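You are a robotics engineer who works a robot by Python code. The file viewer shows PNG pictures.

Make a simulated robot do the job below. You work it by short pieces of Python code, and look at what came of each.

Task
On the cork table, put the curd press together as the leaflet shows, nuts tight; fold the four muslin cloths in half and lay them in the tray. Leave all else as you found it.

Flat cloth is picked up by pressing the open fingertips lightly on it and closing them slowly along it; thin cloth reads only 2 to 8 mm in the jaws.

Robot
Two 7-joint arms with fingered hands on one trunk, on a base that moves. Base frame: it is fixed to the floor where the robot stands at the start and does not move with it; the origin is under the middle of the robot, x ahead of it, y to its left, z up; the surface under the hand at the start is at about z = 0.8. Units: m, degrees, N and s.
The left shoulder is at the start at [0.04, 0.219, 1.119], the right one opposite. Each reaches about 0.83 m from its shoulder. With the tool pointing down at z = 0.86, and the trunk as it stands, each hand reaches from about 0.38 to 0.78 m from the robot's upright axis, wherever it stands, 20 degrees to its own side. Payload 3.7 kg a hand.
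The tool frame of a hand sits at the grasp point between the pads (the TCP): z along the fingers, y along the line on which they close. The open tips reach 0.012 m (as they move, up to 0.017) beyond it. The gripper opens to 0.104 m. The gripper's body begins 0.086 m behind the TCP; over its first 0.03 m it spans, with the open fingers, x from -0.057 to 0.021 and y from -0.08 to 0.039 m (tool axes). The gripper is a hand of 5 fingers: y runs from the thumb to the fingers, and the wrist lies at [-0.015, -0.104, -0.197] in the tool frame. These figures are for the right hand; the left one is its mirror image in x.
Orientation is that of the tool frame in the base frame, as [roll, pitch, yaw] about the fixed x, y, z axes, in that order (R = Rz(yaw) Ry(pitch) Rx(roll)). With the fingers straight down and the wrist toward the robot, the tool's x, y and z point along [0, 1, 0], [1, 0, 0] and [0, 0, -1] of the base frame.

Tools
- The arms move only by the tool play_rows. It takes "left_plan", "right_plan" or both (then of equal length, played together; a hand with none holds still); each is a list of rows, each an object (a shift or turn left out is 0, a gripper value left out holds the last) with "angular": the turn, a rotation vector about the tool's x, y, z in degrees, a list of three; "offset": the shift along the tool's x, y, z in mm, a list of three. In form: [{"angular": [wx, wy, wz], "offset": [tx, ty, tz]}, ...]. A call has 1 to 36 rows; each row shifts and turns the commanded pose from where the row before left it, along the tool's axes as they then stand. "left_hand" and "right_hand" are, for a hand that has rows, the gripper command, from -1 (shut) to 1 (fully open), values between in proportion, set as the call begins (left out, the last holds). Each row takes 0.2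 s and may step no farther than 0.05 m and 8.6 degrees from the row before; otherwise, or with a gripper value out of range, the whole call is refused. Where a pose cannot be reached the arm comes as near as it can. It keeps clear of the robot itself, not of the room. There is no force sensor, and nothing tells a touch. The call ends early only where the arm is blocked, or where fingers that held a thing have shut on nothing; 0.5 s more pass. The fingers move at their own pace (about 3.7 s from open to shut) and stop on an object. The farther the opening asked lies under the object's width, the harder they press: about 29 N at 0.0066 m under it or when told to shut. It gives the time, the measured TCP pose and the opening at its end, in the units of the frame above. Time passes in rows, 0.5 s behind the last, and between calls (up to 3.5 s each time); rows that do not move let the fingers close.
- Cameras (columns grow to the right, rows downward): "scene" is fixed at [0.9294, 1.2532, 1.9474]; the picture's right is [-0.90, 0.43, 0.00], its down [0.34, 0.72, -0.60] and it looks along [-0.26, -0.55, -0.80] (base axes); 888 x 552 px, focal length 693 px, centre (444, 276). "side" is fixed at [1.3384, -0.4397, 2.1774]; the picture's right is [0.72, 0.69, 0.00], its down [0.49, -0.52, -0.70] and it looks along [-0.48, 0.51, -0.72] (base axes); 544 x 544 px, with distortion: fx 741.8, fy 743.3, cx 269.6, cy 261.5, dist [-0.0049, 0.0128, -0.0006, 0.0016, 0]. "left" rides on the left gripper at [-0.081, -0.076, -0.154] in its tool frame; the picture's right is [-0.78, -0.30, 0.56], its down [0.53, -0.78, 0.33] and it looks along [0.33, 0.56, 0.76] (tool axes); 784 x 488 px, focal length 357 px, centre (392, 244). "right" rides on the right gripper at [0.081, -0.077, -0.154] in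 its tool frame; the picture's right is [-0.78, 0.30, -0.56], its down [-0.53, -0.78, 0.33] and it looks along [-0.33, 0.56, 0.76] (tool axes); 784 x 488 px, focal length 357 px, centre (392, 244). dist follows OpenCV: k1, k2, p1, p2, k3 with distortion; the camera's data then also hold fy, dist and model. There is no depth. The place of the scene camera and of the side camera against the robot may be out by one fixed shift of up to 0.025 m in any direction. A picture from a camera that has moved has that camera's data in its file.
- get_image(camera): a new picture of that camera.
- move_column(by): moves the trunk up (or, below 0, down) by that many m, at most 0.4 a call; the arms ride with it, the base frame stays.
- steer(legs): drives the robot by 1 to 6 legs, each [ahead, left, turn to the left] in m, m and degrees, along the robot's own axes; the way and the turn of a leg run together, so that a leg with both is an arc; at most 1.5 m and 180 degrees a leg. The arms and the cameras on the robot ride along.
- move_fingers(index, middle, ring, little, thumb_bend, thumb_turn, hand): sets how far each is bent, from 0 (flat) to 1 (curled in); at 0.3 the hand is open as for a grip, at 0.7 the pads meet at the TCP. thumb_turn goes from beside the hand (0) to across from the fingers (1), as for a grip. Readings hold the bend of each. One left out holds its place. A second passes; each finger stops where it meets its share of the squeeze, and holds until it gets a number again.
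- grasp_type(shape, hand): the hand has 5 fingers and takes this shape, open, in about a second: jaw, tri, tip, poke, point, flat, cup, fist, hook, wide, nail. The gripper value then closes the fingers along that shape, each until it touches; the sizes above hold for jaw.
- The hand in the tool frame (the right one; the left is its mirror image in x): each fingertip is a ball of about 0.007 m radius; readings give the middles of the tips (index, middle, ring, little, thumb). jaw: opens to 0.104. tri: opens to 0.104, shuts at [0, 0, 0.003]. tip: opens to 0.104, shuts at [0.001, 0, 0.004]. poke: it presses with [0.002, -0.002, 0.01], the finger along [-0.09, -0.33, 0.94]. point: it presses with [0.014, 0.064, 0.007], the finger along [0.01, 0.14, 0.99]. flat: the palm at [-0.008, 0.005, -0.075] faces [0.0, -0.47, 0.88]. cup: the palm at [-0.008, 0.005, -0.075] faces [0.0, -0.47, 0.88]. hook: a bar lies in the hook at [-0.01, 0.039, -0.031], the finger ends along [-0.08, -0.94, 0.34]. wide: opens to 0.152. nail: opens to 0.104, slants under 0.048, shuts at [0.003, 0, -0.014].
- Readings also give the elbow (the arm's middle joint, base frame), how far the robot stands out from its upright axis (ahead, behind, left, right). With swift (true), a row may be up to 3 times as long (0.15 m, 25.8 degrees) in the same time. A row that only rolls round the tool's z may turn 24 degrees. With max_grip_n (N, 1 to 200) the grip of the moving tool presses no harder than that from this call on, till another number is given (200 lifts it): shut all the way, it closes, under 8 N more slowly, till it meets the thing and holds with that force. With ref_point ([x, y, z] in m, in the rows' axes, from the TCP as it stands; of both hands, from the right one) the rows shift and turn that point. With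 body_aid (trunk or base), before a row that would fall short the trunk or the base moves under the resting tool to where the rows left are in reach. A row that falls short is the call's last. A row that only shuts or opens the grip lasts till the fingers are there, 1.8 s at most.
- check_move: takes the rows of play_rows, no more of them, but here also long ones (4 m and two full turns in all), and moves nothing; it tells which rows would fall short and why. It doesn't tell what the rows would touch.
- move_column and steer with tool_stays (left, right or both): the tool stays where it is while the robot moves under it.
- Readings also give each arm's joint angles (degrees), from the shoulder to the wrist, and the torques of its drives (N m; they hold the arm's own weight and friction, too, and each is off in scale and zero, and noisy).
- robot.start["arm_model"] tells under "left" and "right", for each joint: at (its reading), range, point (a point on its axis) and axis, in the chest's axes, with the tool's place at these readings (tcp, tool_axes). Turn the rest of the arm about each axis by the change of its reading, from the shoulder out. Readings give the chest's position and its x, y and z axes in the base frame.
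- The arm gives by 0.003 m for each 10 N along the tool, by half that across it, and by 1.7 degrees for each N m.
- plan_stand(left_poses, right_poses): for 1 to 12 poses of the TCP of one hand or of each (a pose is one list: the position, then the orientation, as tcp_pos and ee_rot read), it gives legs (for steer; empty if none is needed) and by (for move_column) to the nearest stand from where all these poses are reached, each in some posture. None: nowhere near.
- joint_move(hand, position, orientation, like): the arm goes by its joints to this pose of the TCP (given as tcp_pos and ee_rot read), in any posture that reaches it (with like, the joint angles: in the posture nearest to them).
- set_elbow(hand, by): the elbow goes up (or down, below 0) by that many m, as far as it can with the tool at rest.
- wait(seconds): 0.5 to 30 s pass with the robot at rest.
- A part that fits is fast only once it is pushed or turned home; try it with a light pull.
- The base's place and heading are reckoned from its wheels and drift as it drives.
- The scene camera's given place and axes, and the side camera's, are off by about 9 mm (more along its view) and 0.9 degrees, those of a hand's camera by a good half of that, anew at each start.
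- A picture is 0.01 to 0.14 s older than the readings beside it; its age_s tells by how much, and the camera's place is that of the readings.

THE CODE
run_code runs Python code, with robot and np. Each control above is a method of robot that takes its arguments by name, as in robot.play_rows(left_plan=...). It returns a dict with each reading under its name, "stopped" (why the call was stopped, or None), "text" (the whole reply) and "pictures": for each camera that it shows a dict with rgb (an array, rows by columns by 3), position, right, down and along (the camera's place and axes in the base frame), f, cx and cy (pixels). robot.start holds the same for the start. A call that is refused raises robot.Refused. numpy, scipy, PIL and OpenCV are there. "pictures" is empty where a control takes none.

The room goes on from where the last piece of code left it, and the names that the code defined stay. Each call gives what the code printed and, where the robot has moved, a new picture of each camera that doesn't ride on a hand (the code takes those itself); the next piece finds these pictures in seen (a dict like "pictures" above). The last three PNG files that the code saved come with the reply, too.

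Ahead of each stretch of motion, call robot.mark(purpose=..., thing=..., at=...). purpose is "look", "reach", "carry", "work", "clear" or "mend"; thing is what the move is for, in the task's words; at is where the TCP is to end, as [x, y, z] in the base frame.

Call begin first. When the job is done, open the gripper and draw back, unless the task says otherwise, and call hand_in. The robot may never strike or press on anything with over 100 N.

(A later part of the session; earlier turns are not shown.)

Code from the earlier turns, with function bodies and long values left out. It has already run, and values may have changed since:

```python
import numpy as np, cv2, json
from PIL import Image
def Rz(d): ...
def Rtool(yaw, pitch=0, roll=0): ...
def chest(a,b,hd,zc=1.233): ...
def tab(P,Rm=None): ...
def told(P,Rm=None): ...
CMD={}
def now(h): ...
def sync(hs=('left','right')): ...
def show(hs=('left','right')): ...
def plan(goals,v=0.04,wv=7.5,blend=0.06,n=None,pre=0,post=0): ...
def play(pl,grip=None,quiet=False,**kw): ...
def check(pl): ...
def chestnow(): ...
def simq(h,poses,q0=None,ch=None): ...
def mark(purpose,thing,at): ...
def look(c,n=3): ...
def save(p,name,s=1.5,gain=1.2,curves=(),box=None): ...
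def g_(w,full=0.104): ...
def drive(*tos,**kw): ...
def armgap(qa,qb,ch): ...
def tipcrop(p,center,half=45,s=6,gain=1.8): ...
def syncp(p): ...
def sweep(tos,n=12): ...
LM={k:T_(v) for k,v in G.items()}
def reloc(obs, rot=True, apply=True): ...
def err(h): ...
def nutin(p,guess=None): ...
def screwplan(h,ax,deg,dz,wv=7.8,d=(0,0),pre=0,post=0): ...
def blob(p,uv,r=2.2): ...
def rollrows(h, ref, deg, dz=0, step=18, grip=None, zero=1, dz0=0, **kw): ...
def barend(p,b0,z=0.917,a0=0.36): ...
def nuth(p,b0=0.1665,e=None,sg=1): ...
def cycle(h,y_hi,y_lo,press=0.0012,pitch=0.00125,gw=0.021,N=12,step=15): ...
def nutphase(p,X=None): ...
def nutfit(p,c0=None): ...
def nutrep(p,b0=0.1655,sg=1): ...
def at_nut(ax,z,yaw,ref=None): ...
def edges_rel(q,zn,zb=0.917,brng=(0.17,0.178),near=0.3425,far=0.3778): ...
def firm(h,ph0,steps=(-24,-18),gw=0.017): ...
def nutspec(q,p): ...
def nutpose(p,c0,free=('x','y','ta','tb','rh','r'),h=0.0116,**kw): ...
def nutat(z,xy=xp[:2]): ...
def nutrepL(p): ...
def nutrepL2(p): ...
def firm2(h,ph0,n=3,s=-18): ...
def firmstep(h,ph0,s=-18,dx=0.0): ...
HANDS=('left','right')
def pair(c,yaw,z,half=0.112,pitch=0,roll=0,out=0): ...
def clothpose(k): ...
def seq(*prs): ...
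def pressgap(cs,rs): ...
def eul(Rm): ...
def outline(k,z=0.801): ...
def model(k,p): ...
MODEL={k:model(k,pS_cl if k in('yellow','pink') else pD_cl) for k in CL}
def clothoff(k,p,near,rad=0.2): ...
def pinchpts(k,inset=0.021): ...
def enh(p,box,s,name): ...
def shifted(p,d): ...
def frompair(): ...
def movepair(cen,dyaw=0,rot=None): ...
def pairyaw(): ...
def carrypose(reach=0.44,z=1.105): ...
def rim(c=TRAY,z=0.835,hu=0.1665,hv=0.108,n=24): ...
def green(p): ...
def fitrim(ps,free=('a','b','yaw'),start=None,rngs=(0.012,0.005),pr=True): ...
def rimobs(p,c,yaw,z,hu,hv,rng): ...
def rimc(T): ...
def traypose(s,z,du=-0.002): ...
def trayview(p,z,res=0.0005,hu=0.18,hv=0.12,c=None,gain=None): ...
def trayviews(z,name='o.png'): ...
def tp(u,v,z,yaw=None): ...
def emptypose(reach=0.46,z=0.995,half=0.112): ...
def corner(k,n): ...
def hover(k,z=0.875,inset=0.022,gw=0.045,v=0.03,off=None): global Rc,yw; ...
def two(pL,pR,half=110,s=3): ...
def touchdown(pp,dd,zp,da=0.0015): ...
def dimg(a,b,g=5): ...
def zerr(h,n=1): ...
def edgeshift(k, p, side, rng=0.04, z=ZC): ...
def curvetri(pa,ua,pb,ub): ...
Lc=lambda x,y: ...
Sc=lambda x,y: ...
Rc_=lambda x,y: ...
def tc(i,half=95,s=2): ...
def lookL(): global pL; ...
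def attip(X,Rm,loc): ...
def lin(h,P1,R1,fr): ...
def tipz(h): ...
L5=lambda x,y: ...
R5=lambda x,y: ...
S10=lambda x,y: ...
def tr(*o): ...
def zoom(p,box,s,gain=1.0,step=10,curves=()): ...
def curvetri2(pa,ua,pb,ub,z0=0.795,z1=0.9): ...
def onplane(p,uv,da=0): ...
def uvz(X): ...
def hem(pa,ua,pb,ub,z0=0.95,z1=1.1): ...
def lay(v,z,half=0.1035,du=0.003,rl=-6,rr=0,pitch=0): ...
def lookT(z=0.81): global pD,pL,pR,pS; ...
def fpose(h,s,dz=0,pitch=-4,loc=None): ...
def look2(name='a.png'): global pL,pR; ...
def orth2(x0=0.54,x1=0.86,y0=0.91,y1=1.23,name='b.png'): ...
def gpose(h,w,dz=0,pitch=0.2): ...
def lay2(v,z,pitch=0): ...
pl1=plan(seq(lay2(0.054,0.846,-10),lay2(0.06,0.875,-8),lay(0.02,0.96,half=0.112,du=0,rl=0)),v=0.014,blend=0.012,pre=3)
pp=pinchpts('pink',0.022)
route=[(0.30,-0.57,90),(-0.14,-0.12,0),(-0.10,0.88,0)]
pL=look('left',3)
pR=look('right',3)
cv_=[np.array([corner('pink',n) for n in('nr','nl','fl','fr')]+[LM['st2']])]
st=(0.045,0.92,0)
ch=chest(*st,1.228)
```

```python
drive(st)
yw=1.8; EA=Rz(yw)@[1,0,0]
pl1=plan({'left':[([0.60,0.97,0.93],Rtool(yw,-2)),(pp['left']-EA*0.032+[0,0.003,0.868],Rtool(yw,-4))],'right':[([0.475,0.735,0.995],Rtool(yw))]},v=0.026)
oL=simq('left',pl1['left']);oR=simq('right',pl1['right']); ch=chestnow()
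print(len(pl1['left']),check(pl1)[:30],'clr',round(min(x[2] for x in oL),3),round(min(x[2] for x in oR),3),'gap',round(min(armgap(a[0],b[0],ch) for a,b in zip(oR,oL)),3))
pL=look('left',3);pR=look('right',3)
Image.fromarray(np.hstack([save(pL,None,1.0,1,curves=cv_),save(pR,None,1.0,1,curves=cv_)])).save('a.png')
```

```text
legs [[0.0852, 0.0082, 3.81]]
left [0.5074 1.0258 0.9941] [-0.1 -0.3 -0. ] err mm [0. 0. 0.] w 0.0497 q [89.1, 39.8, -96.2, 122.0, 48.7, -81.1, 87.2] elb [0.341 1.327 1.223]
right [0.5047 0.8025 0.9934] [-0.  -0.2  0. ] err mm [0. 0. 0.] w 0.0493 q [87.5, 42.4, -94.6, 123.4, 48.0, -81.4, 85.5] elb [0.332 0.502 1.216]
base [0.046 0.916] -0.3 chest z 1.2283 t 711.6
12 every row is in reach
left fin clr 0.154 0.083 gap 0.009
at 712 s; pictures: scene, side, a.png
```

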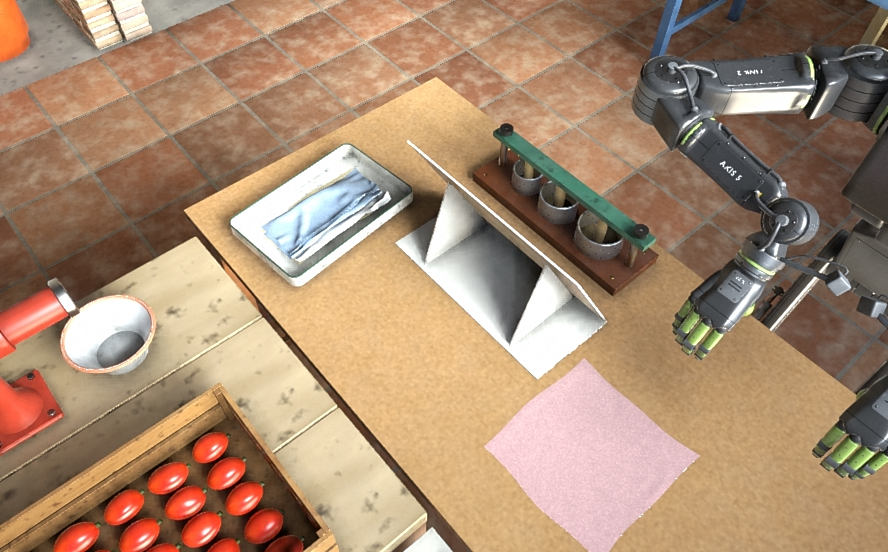

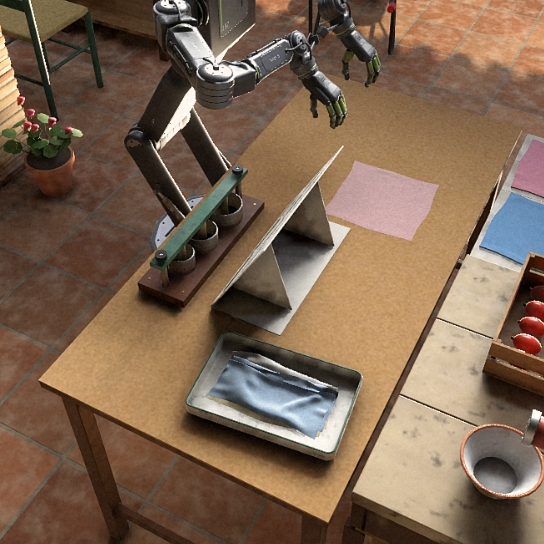

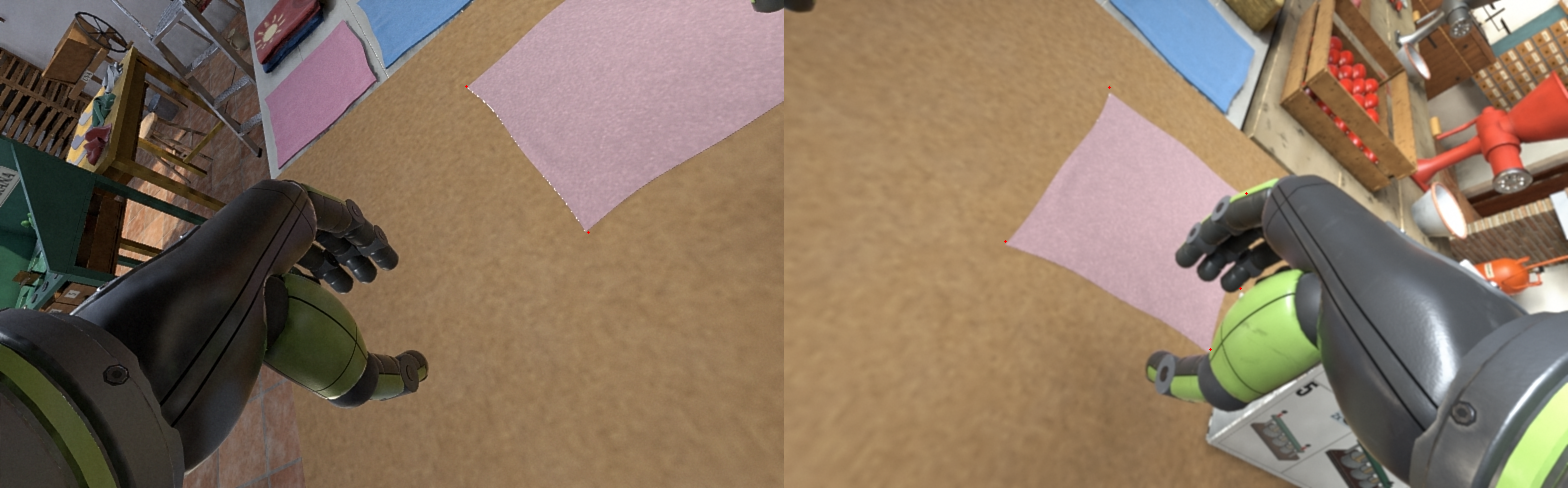

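```python
g=[round(armgap(a[0],b[0],ch),3) for a,b in zip(oR,oL)]; print(g)
if min(g[3:])>0.015:
    play(pl1,max_grip_n=14)
    pL=look('left',4);pR=look('right',3);syncp(pL)
    dL=clothoff('pink',pL,now('left')[0])
    Image.fromarray(np.hstack([save(pL,None,1,curves=[np.vstack(MODEL['pink'])+dL]),save(pR,None,1)])).save('a.png')
    orth2(0.54,0.86,0.62,0.94)
```

```text
[np.float64(0.009), np.float64(0.012), np.float64(0.025), np.float64(0.044), np.float64(0.065), np.float64(0.068), np.float64(0.062), np.float64(0.058), np.float64(0.05), np.float64(0.048), np.float64(0.05), np.float64(0.052)]
left [0.6695 0.8838 0.869 ] [ 1.7 -4.2  0. ] err mm [ 0.9 -0.4  1. ] w 0.0497 q [75.3, -1.0, -95.8, 50.7, 50.9, -60.0, 67.0] elb [0.391 1.115 1.147]
right [0.4739 0.7339 0.9956] [ 2.   0.  -0.1] err mm [-1.1 -1.1  0.6] w 0.0493 q [86.8, 58.2, -94.3, 132.3, 47.6, -76.3, 78.1] elb [0.268 0.442 1.217]
base [0.046 0.916] -0.3 chest z 1.2287 t 715.0
pink left offset mm [3.8 2.6] inliers a/b 42 29 of 76
at 715 s; pictures: scene, side, a.png, b.png
```

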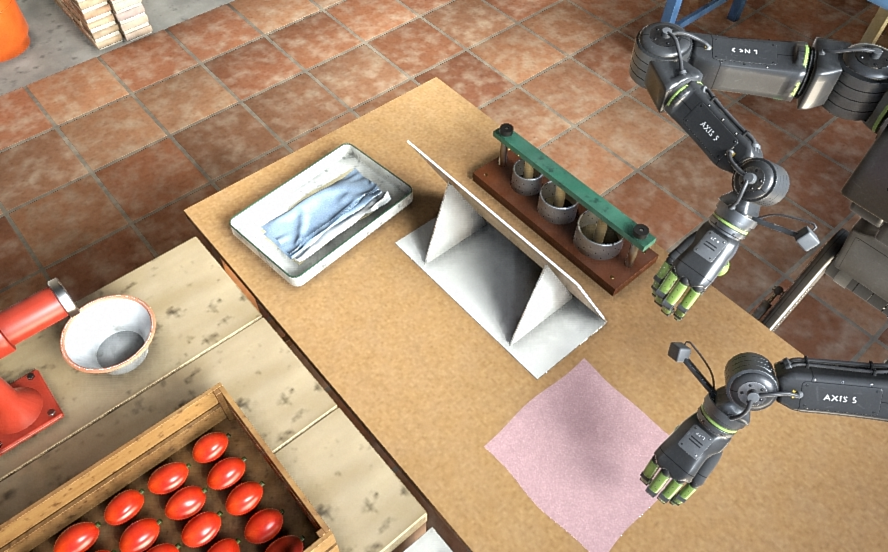

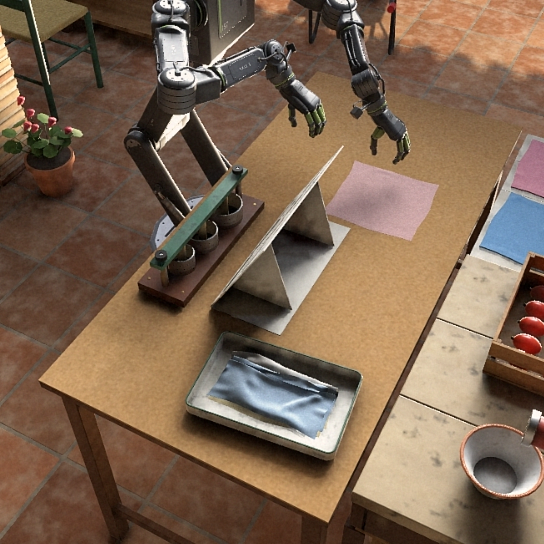

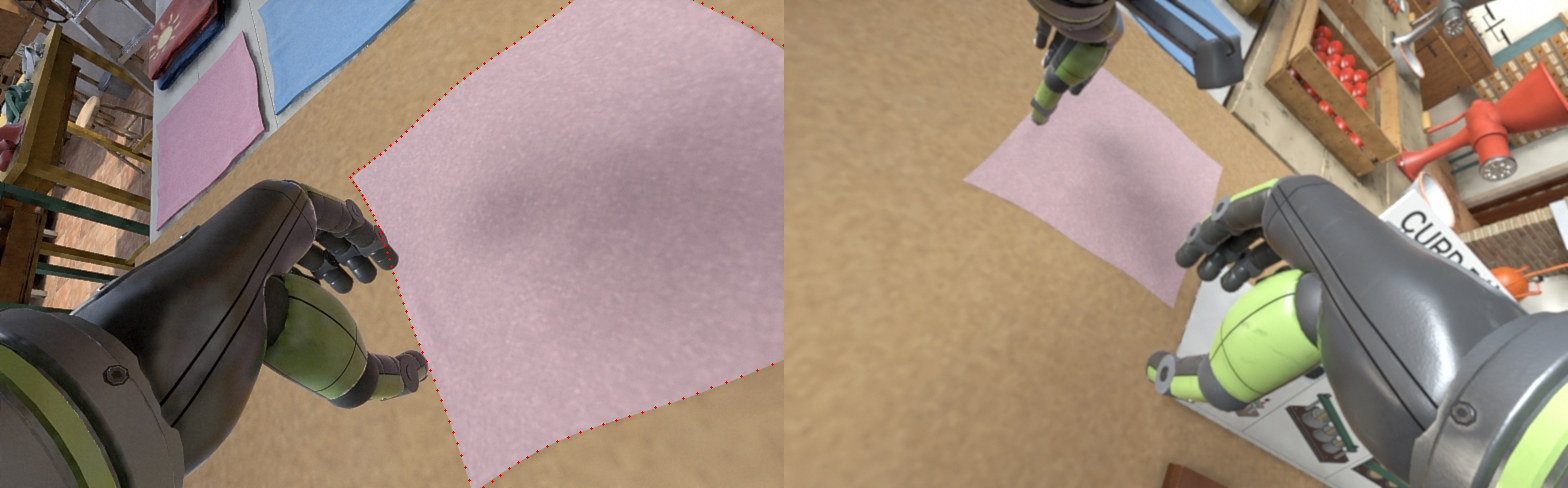

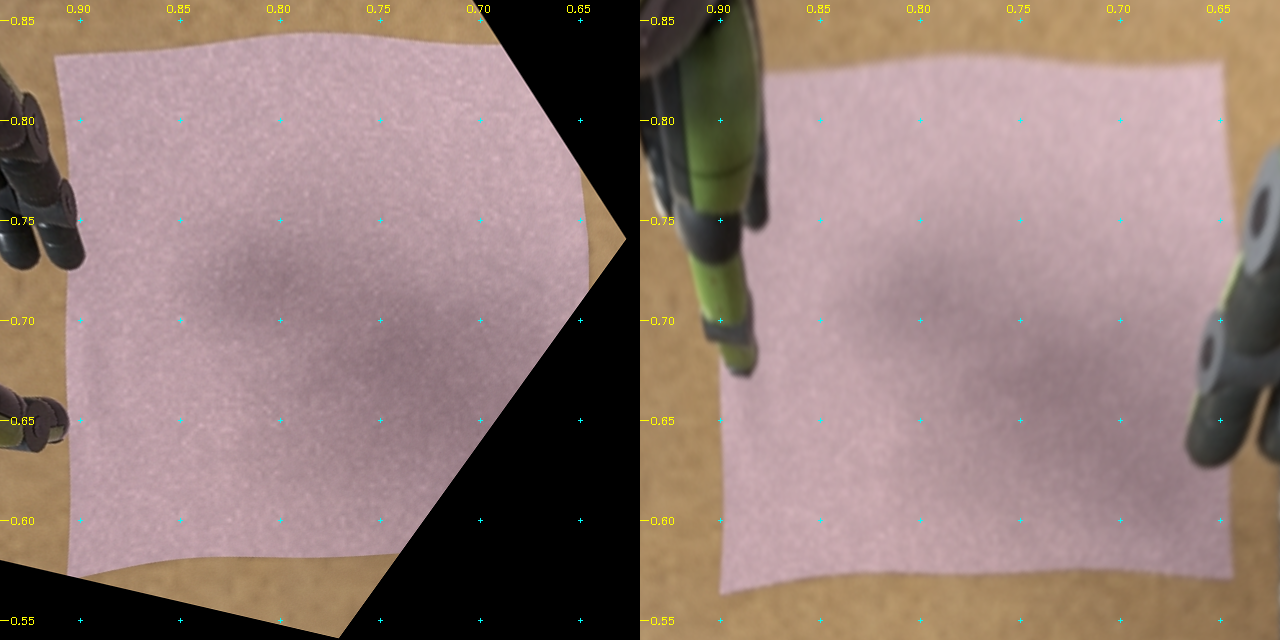

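```python
MID={'left':np.array([0.7045,0.885,0]),'right':None}; ZT={'left':0.8078,'right':0.8052}
play(plan({'left':[fpose('left',0.005,0.022),fpose('left',0.005)]},v=0.012,blend=0.008)); tipz('left')
e=err('left')[2]
if e<1.0 or e>2.2:
    ZT['left']+=(e-1.5) if e>0.6 else -1.5e0
    ZT['left']=0.8078+((e-1.5)/1000 if e>0.6 else -0.0018)
    play({'left':[told(*fpose('left',0.005))]}); tipz('left')
print(ZT)
pL=look('left',3); Image.fromarray(tipcrop(pL,(420,305),110,3,1.3)).save('a.png')
```

```text
left [0.6784 0.8843 0.8156] [ 1.9 -3.7  0.2] err mm [1.  0.1 1.3] w 0.0493 q [69.3, -6.9, -95.9, 36.1, 49.0, -52.0, 62.8] elb [0.376 1.081 1.117]
base [0.046 0.916] -0.3 chest z 1.2286 t 716.9
left tips a [0.7092 0.7097 0.6451] z [0.8103 0.8092 0.8134 0.8147]
{'left': 0.8078, 'right': 0.8052}
at 717 s; pictures: scene, side, a.png
```

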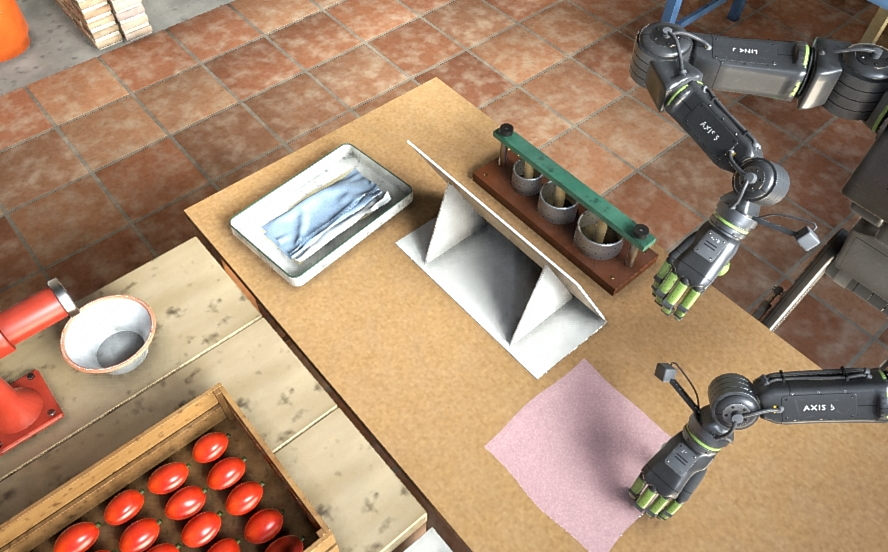

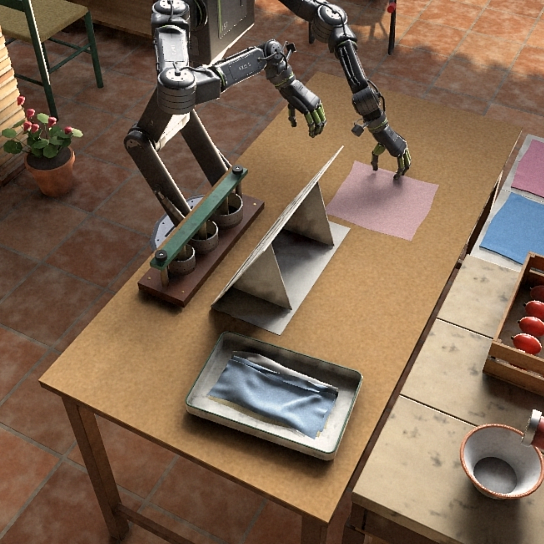

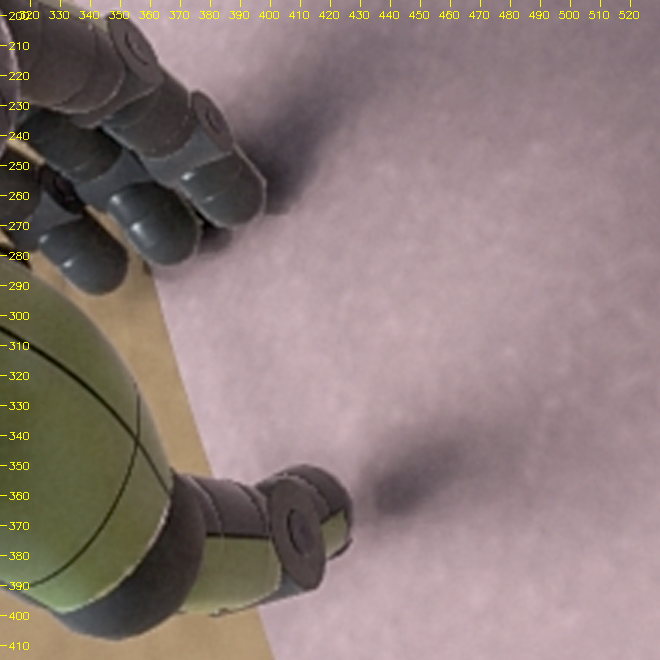

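```python
ZT['left']=0.8075; SH=Rz(yw)@[0,0.092,0]; MID['left']=MID['left']+SH
hov=(pp['right']+SH-EA*0.028+[0,-0.003,0.868],Rtool(yw,-4))
pl1=plan({'left':[fpose('left',0.005)]},v=0.009)
n1=len(pl1['left']); plr=plan({'right':[([0.56,0.745,0.95],Rtool(yw,-2)),hov]},n=n1)['right']
pl1={'left':pl1['left']+[pl1['left'][-1]]*6,'right':[CMD['right']]*6+plr}
oL=simq('left',pl1['left']);oR=simq('right',pl1['right']); g=[round(float(armgap(a[0],b[0],ch)),3) for a,b in zip(oR,oL)]
print(check(pl1)[:30],'clr',round(min(x[2] for x in oR),3),g)
if min(g)>0.004 and min(x[2] for x in oR)>0.04:
    mark('work','pink muslin cloth',fpose('left',0.005)[0]); play(pl1,max_grip_n=14); tipz('left')
    pL=look('left',4);pR=look('right',4)
    Image.fromarray(np.hstack([save(pL,None,1),save(pR,None,1)])).save('a.png'); orth2(0.54,0.86,0.71,1.03)
```

```text
every row is in reach
left fin clr 0.067 [0.064, 0.068, 0.073, 0.079, 0.085, 0.091, 0.093, 0.092, 0.09, 0.091, 0.095, 0.1, 0.099, 0.095, 0.076, 0.059, 0.043, 0.034, 0.031]
left [0.6751 0.9772 0.8155] [ 2.  -3.7  0.2] err mm [0.6 1.1 1.5] w 0.0493 q [69.6, 11.1, -94.8, 56.1, 45.9, -53.4, 64.9] elb [0.379 1.181 1.117]
right [0.6752 0.7522 0.8691] [ 2.  -3.8 -0.1] err mm [-1.3 -0.6  1.1] w 0.0493 q [76.9, 29.8, -97.3, 70.7, 55.7, -50.3, 54.1] elb [0.362 0.56  1.161]
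base [0.046 0.916] -0.3 chest z 1.2276 t 721.3
left tips a [0.7059 0.7065 0.6418] z [0.8102 0.8091 0.8133 0.8146]
at 721 s; pictures: scene, side, a.png, b.png
```

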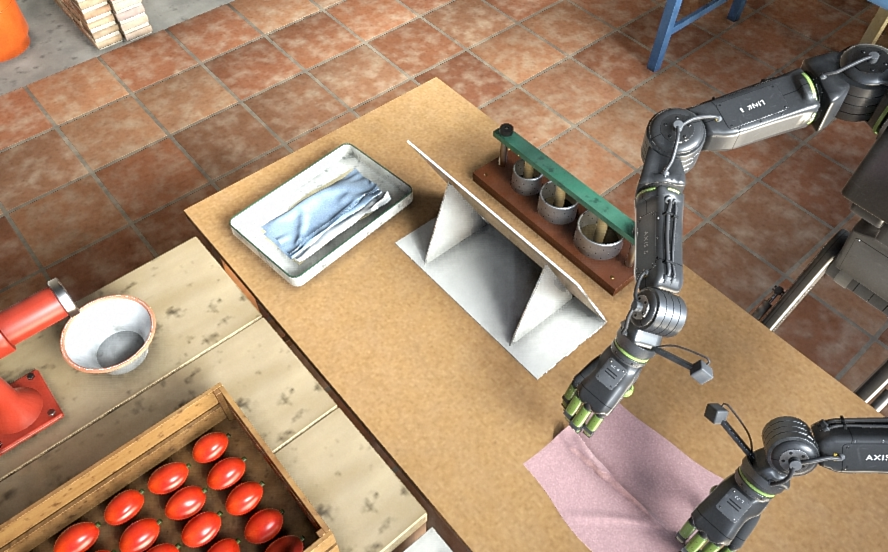

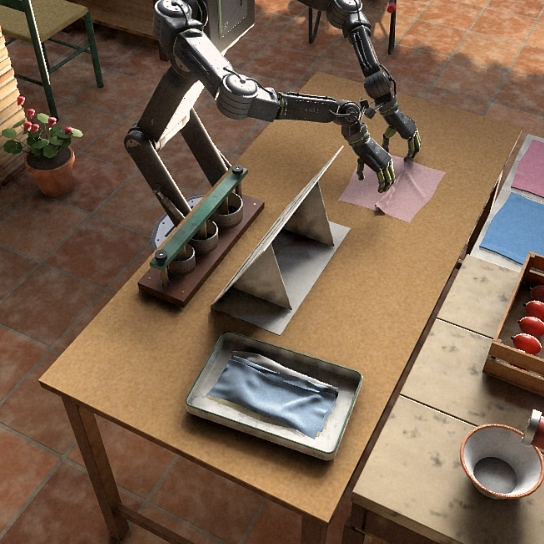

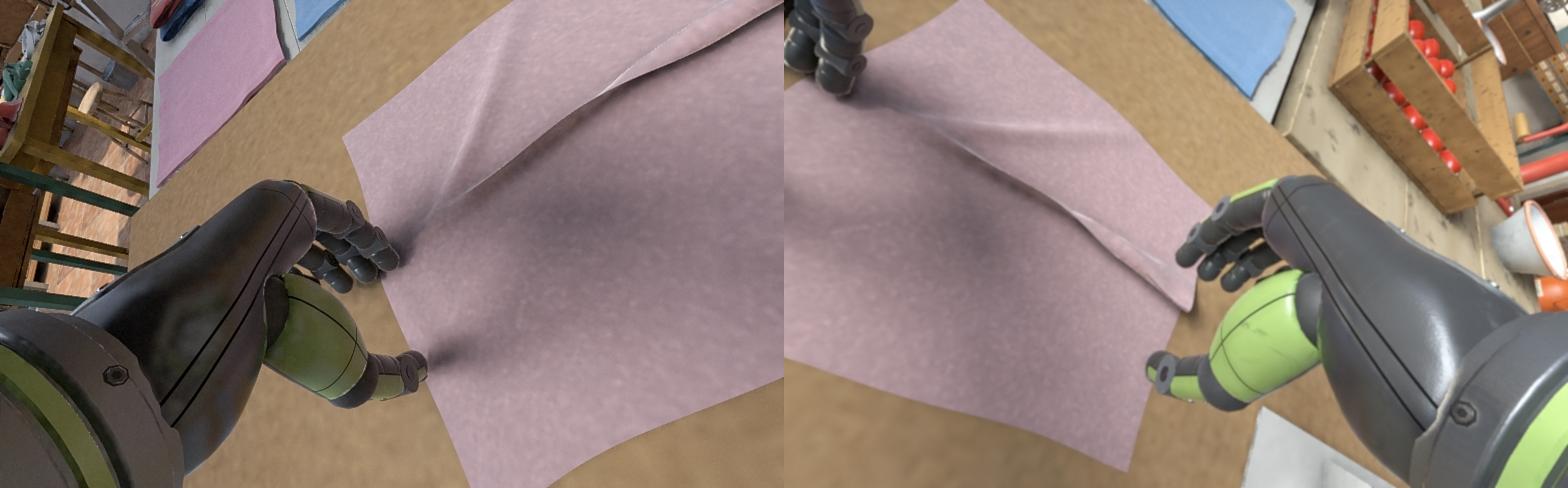

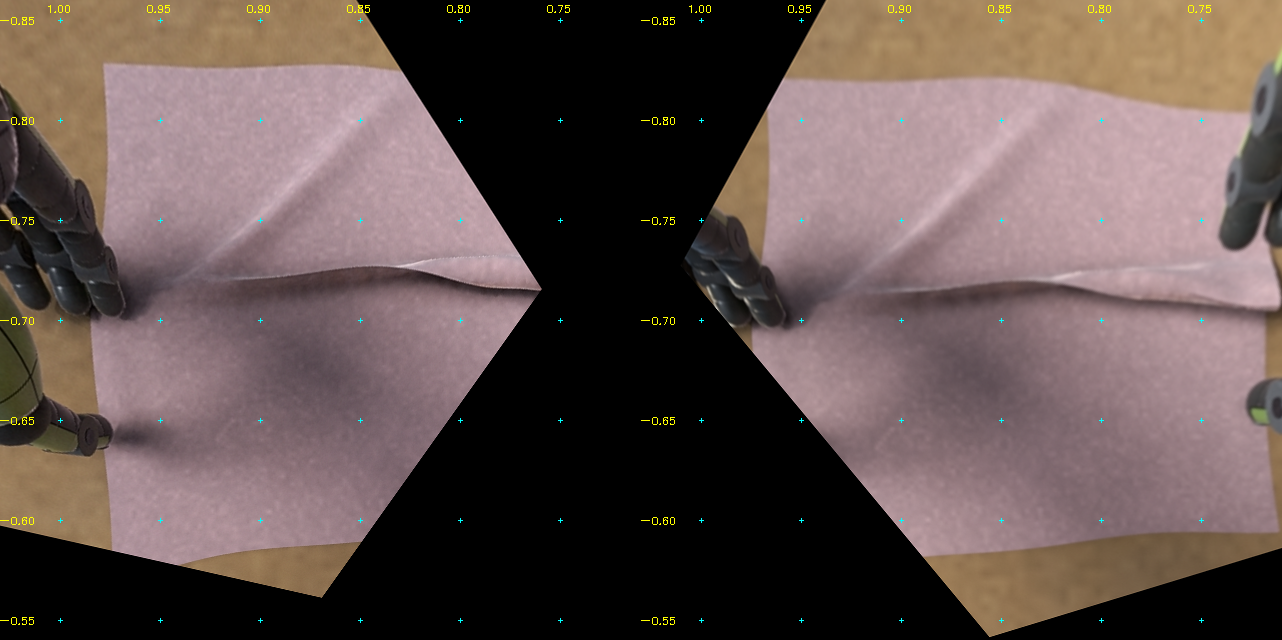

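```python
MID['left']=np.array([0.700,0.9635,0]); yw=0.5; EA=Rz(yw)@[1,0,0]; ZT['left']=0.8074
mark('work','pink muslin cloth',fpose('left',-0.015)[0])
Pc,Rc0=tab(*CMD['left'])
pl1=plan({'left':[(Pc+[0,-0.001,0.009],Rc0),fpose('left',0.005,0.009),fpose('left',0.005)],'right':[([0.69,0.742,0.868],Rtool(yw,0))]},v=0.007,blend=0.004)
print(check(pl1)[:30],min(x[2] for x in simq('right',pl1['right'])))
play(pl1,quiet=True); e=err('left')[2]; print(e)
if 0.9<e<2.6: play(plan({'left':[fpose('left',-0.015)]},v=0.006))
tipz('left'); look2(); orth2(0.54,0.86,0.70,1.02)
```

```text
every row is in reach
left fin 0.06082304098623923
1.1431455922243927
left [0.6533 0.9633 0.8148] [ 0.6 -3.7 -0.1] err mm [0.4 0.2 0.9] w 0.05 q [69.5, 12.6, -96.3, 62.9, 43.6, -55.2, 69.4] elb [0.378 1.19  1.118]
base [0.046 0.916] -0.3 chest z 1.2288 t 724.7
left tips a [0.6853 0.6846 0.6199] z [0.8092 0.8094 0.8124 0.8139]
at 725 s; pictures: scene, side, a.png, b.png
```

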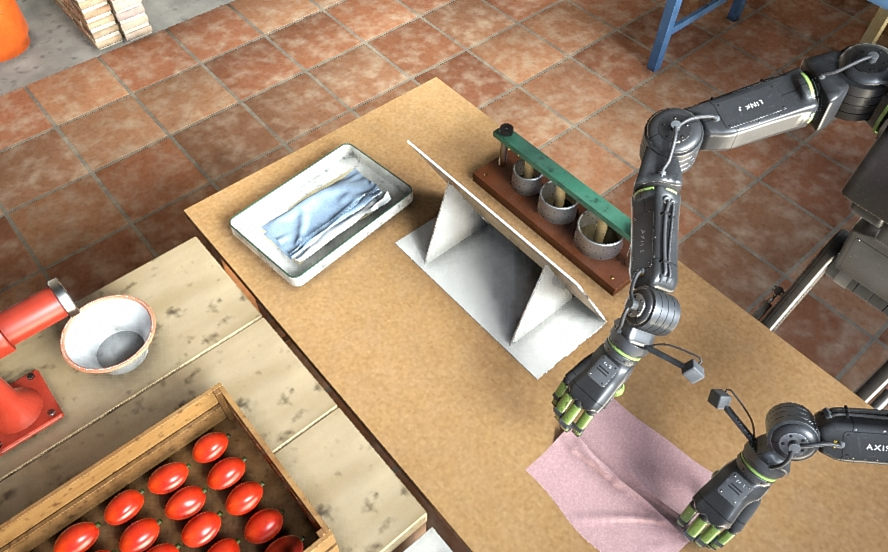

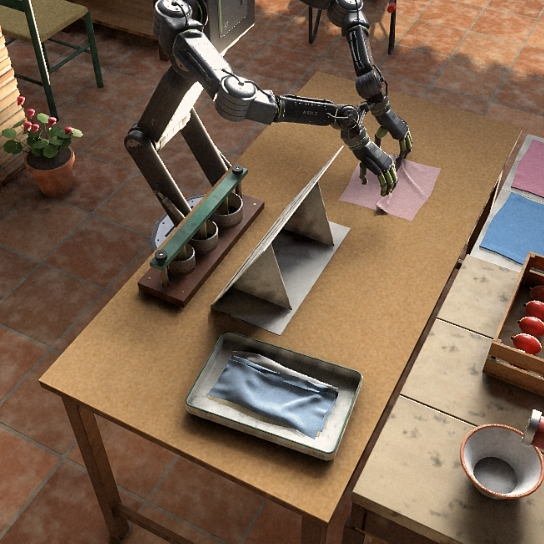

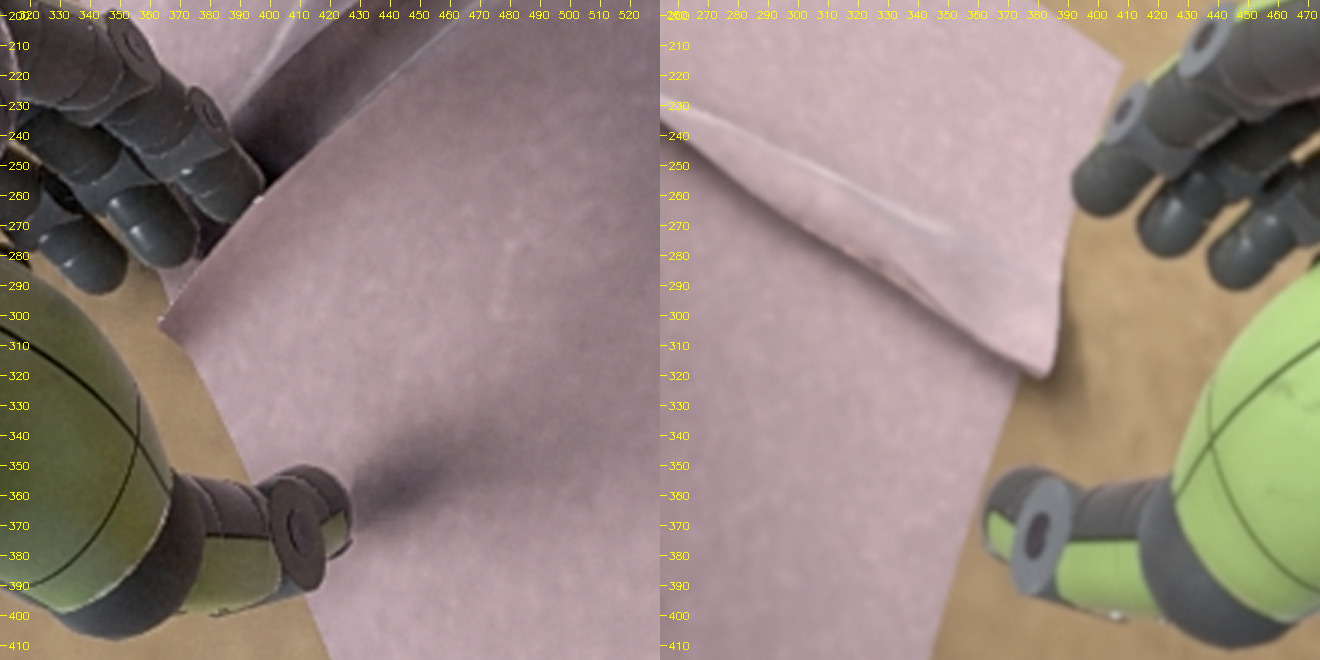

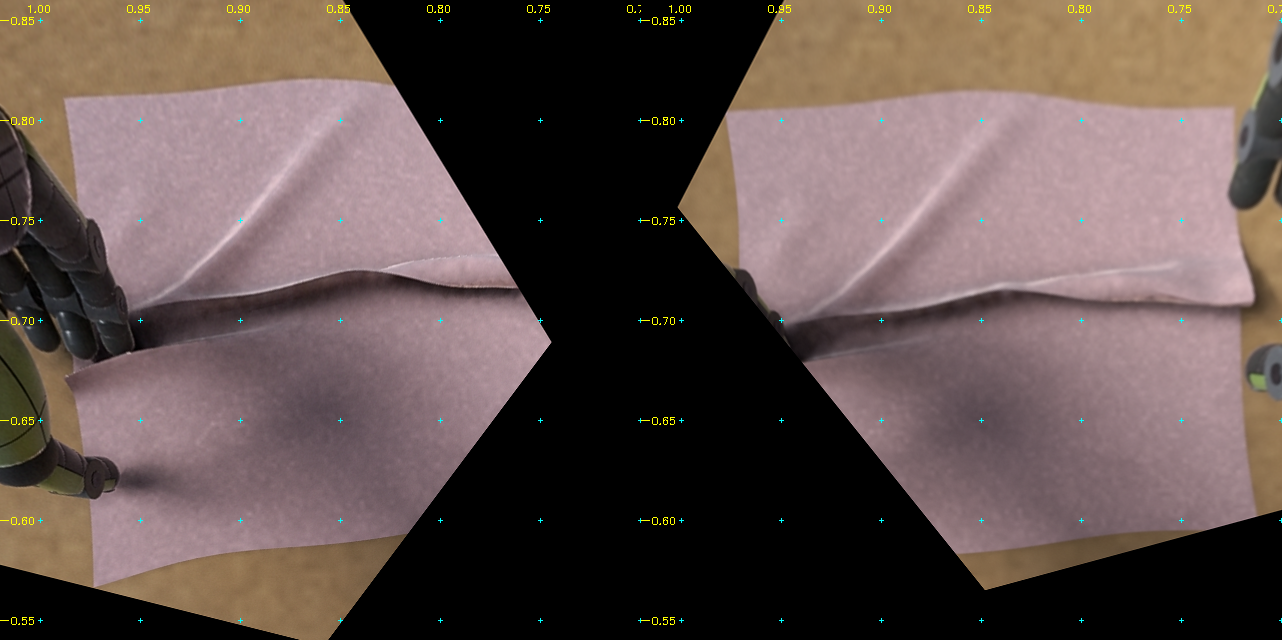

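```python
MID['left']=np.array([0.700,0.960,0]); TH={'left':0.656-0.700}; W0={'left':0.056}; ZT['left']=0.8075; h='left'
mark('work','pink muslin cloth',gpose(h,0.0)[0])
play(plan({h:[fpose(h,-0.012,0.012),gpose(h,W0[h],0.012,-0.9),gpose(h,W0[h],0,-0.9)]},v=0.009,wv=2,blend=0.005),grip={h:g_(W0[h])},max_grip_n=14); tipz(h)
pL0=look('left',3); e=err(h)[2]
if 0.9<e<2.8:
    play({h:[told(*gpose(h,W0[h]-0.03*f,0,-0.9)) for f in (0.3,0.5,0.7,0.9,1.0,1.0)]},grip={h:g_(W0[h]-0.03)},max_grip_n=20); tipz(h)
robot.get_image(camera='left')
look2(); orth2(0.54,0.86,0.70,1.02)
Image.fromarray(tipcrop(pL0,(420,305),110,3,1.3)).save('c.png')
```

```text
left [0.6929 0.9602 0.8139] [ 0.7 -0.8 -0. ] err mm [0.8 0.3 1.6] w 0.0554 q [68.9, 7.0, -94.7, 49.7, 43.9, -49.6, 63.8] elb [0.38  1.159 1.113]
base [0.046 0.916] -0.3 chest z 1.2288 t 726.8
left tips a [0.7273 0.7282 0.6567] z [0.8097 0.8096 0.8127 0.8112]
left [0.6772 0.9605 0.8129] [ 0.6 -0.7  0.1] err mm [0.1 0.7 0.9] w 0.0248 q [68.5, 9.6, -95.1, 56.1, 41.0, -51.9, 67.8] elb [0.378 1.173 1.112]
base [0.046 0.916] -0.3 chest z 1.2288 t 728.5
left tips a [0.6959 0.6965 0.6571] z [0.8087 0.8088 0.8133 0.8096]
at 728 s; pictures: scene, side, a.png, b.png, c.png
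```

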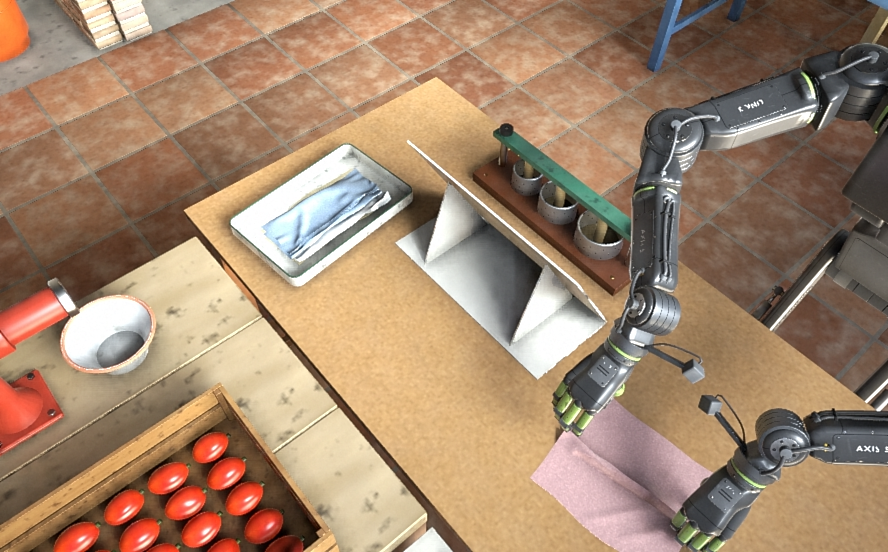

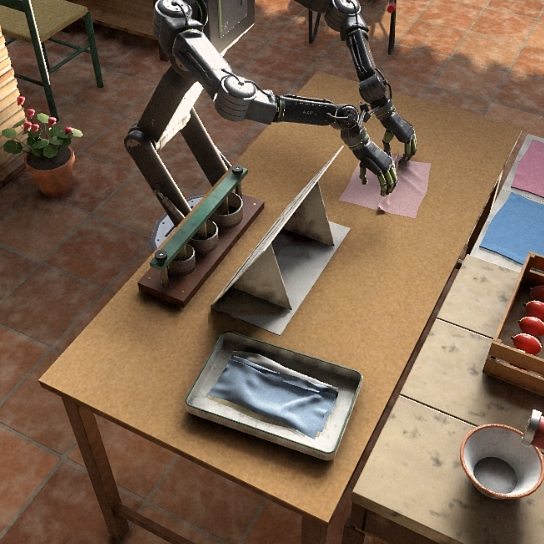

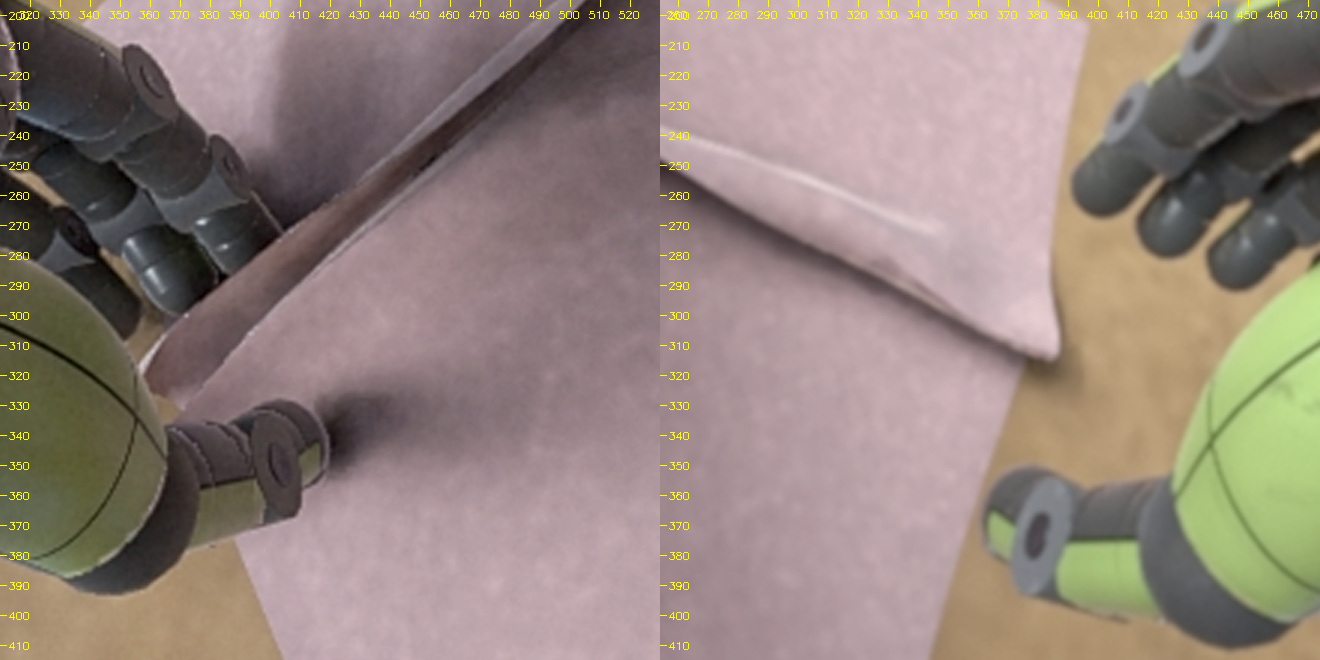

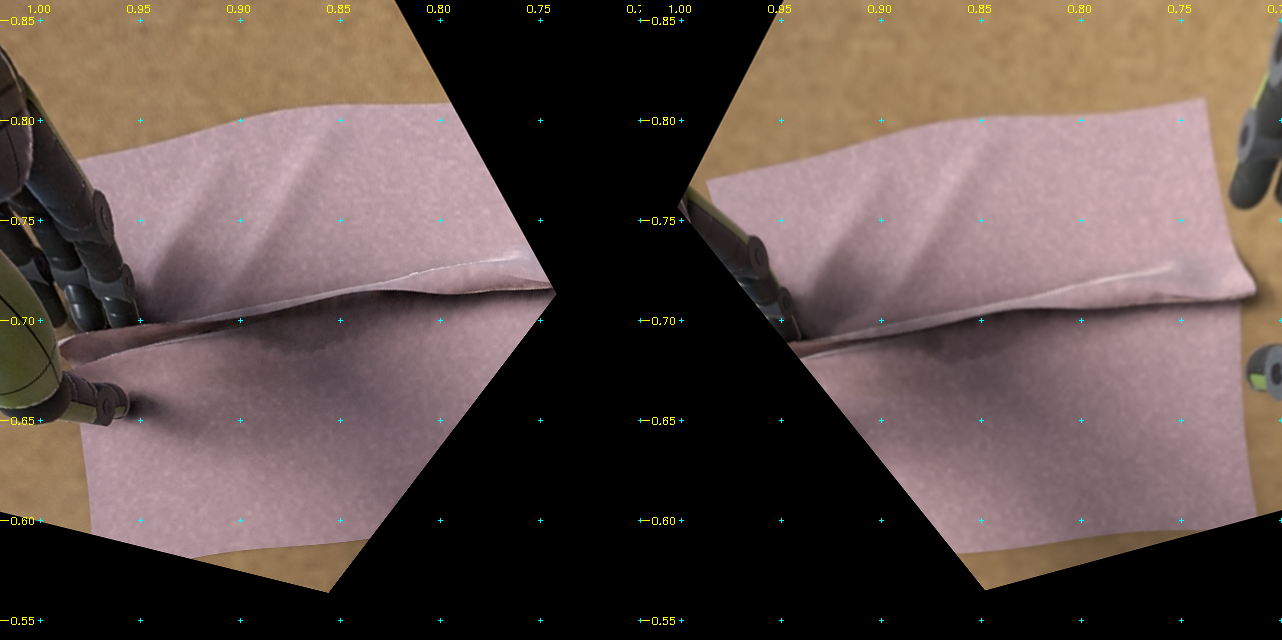

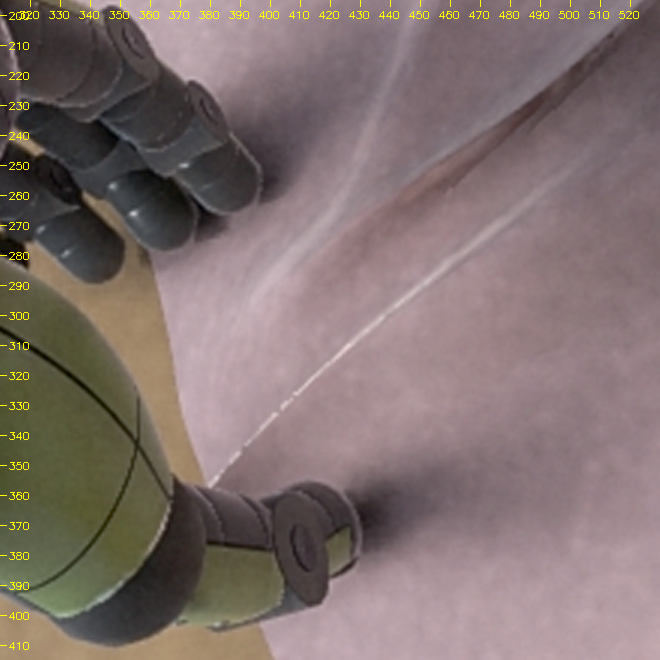

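```python
Rp={'left':Rtool(3,4),'right':Rtool(4,4)}
GR=np.array([0.708,0.7455,0.8095]); PLc=tab(*CMD['left'])[0]
mark('reach','pink muslin cloth',GR)
pl1=plan({'right':[(GR+[0,0,0.035],Rp['right']),(GR,Rp['right'])]},v=0.009,blend=0.01); n1=len(pl1['right'])
pl1['left']=[CMD['left']]*(n1-3)+lin('left',np.r_[PLc[:2],0.8114],Rp['left'],[0.35,0.7,1.0])
oL=simq('left',pl1['left']);oR=simq('right',pl1['right'])
print(check(pl1)[:30],'clr',round(min(x[2] for x in oR),3),[round(float(armgap(a[0],b[0],ch)),3) for a,b in zip(oR,oL)])
play(pl1,grip={'right':g_(0.038)},max_grip_n=20)
for h in HANDS: tipz(h)
look2(); orth2(0.54,0.86,0.70,1.02)
```

```text
every row is in reach
left fin clr 0.046 [0.026, 0.023, 0.019, 0.015, 0.012, 0.009, 0.008, 0.007, 0.006, 0.006]
right [0.7076 0.7449 0.8118] [ 4.2  3.8 -0.1] err mm [-0.4 -0.6  2.3] w 0.0374 q [70.0, 25.4, -98.8, 58.2, 46.3, -35.1, 56.1] elb [0.361 0.583 1.126]
left [0.6776 0.9606 0.8136] [ 3.2  4.2 -0.3] err mm [0.5 0.8 2.2] w 0.0263 q [68.2, 10.5, -97.4, 60.0, 32.7, -52.8, 78.5] elb [0.377 1.178 1.11 ]
base [0.046 0.916] -0.3 chest z 1.2294 t 730.9
left tips a [0.6983 0.699  0.6576] z [0.811  0.8113 0.8156 0.8091]
right tips a [0.7331 0.7343 0.6808] z [0.8091 0.809  0.8135 0.8074]
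at 731 s; pictures: scene, side, a.png, b.png
```

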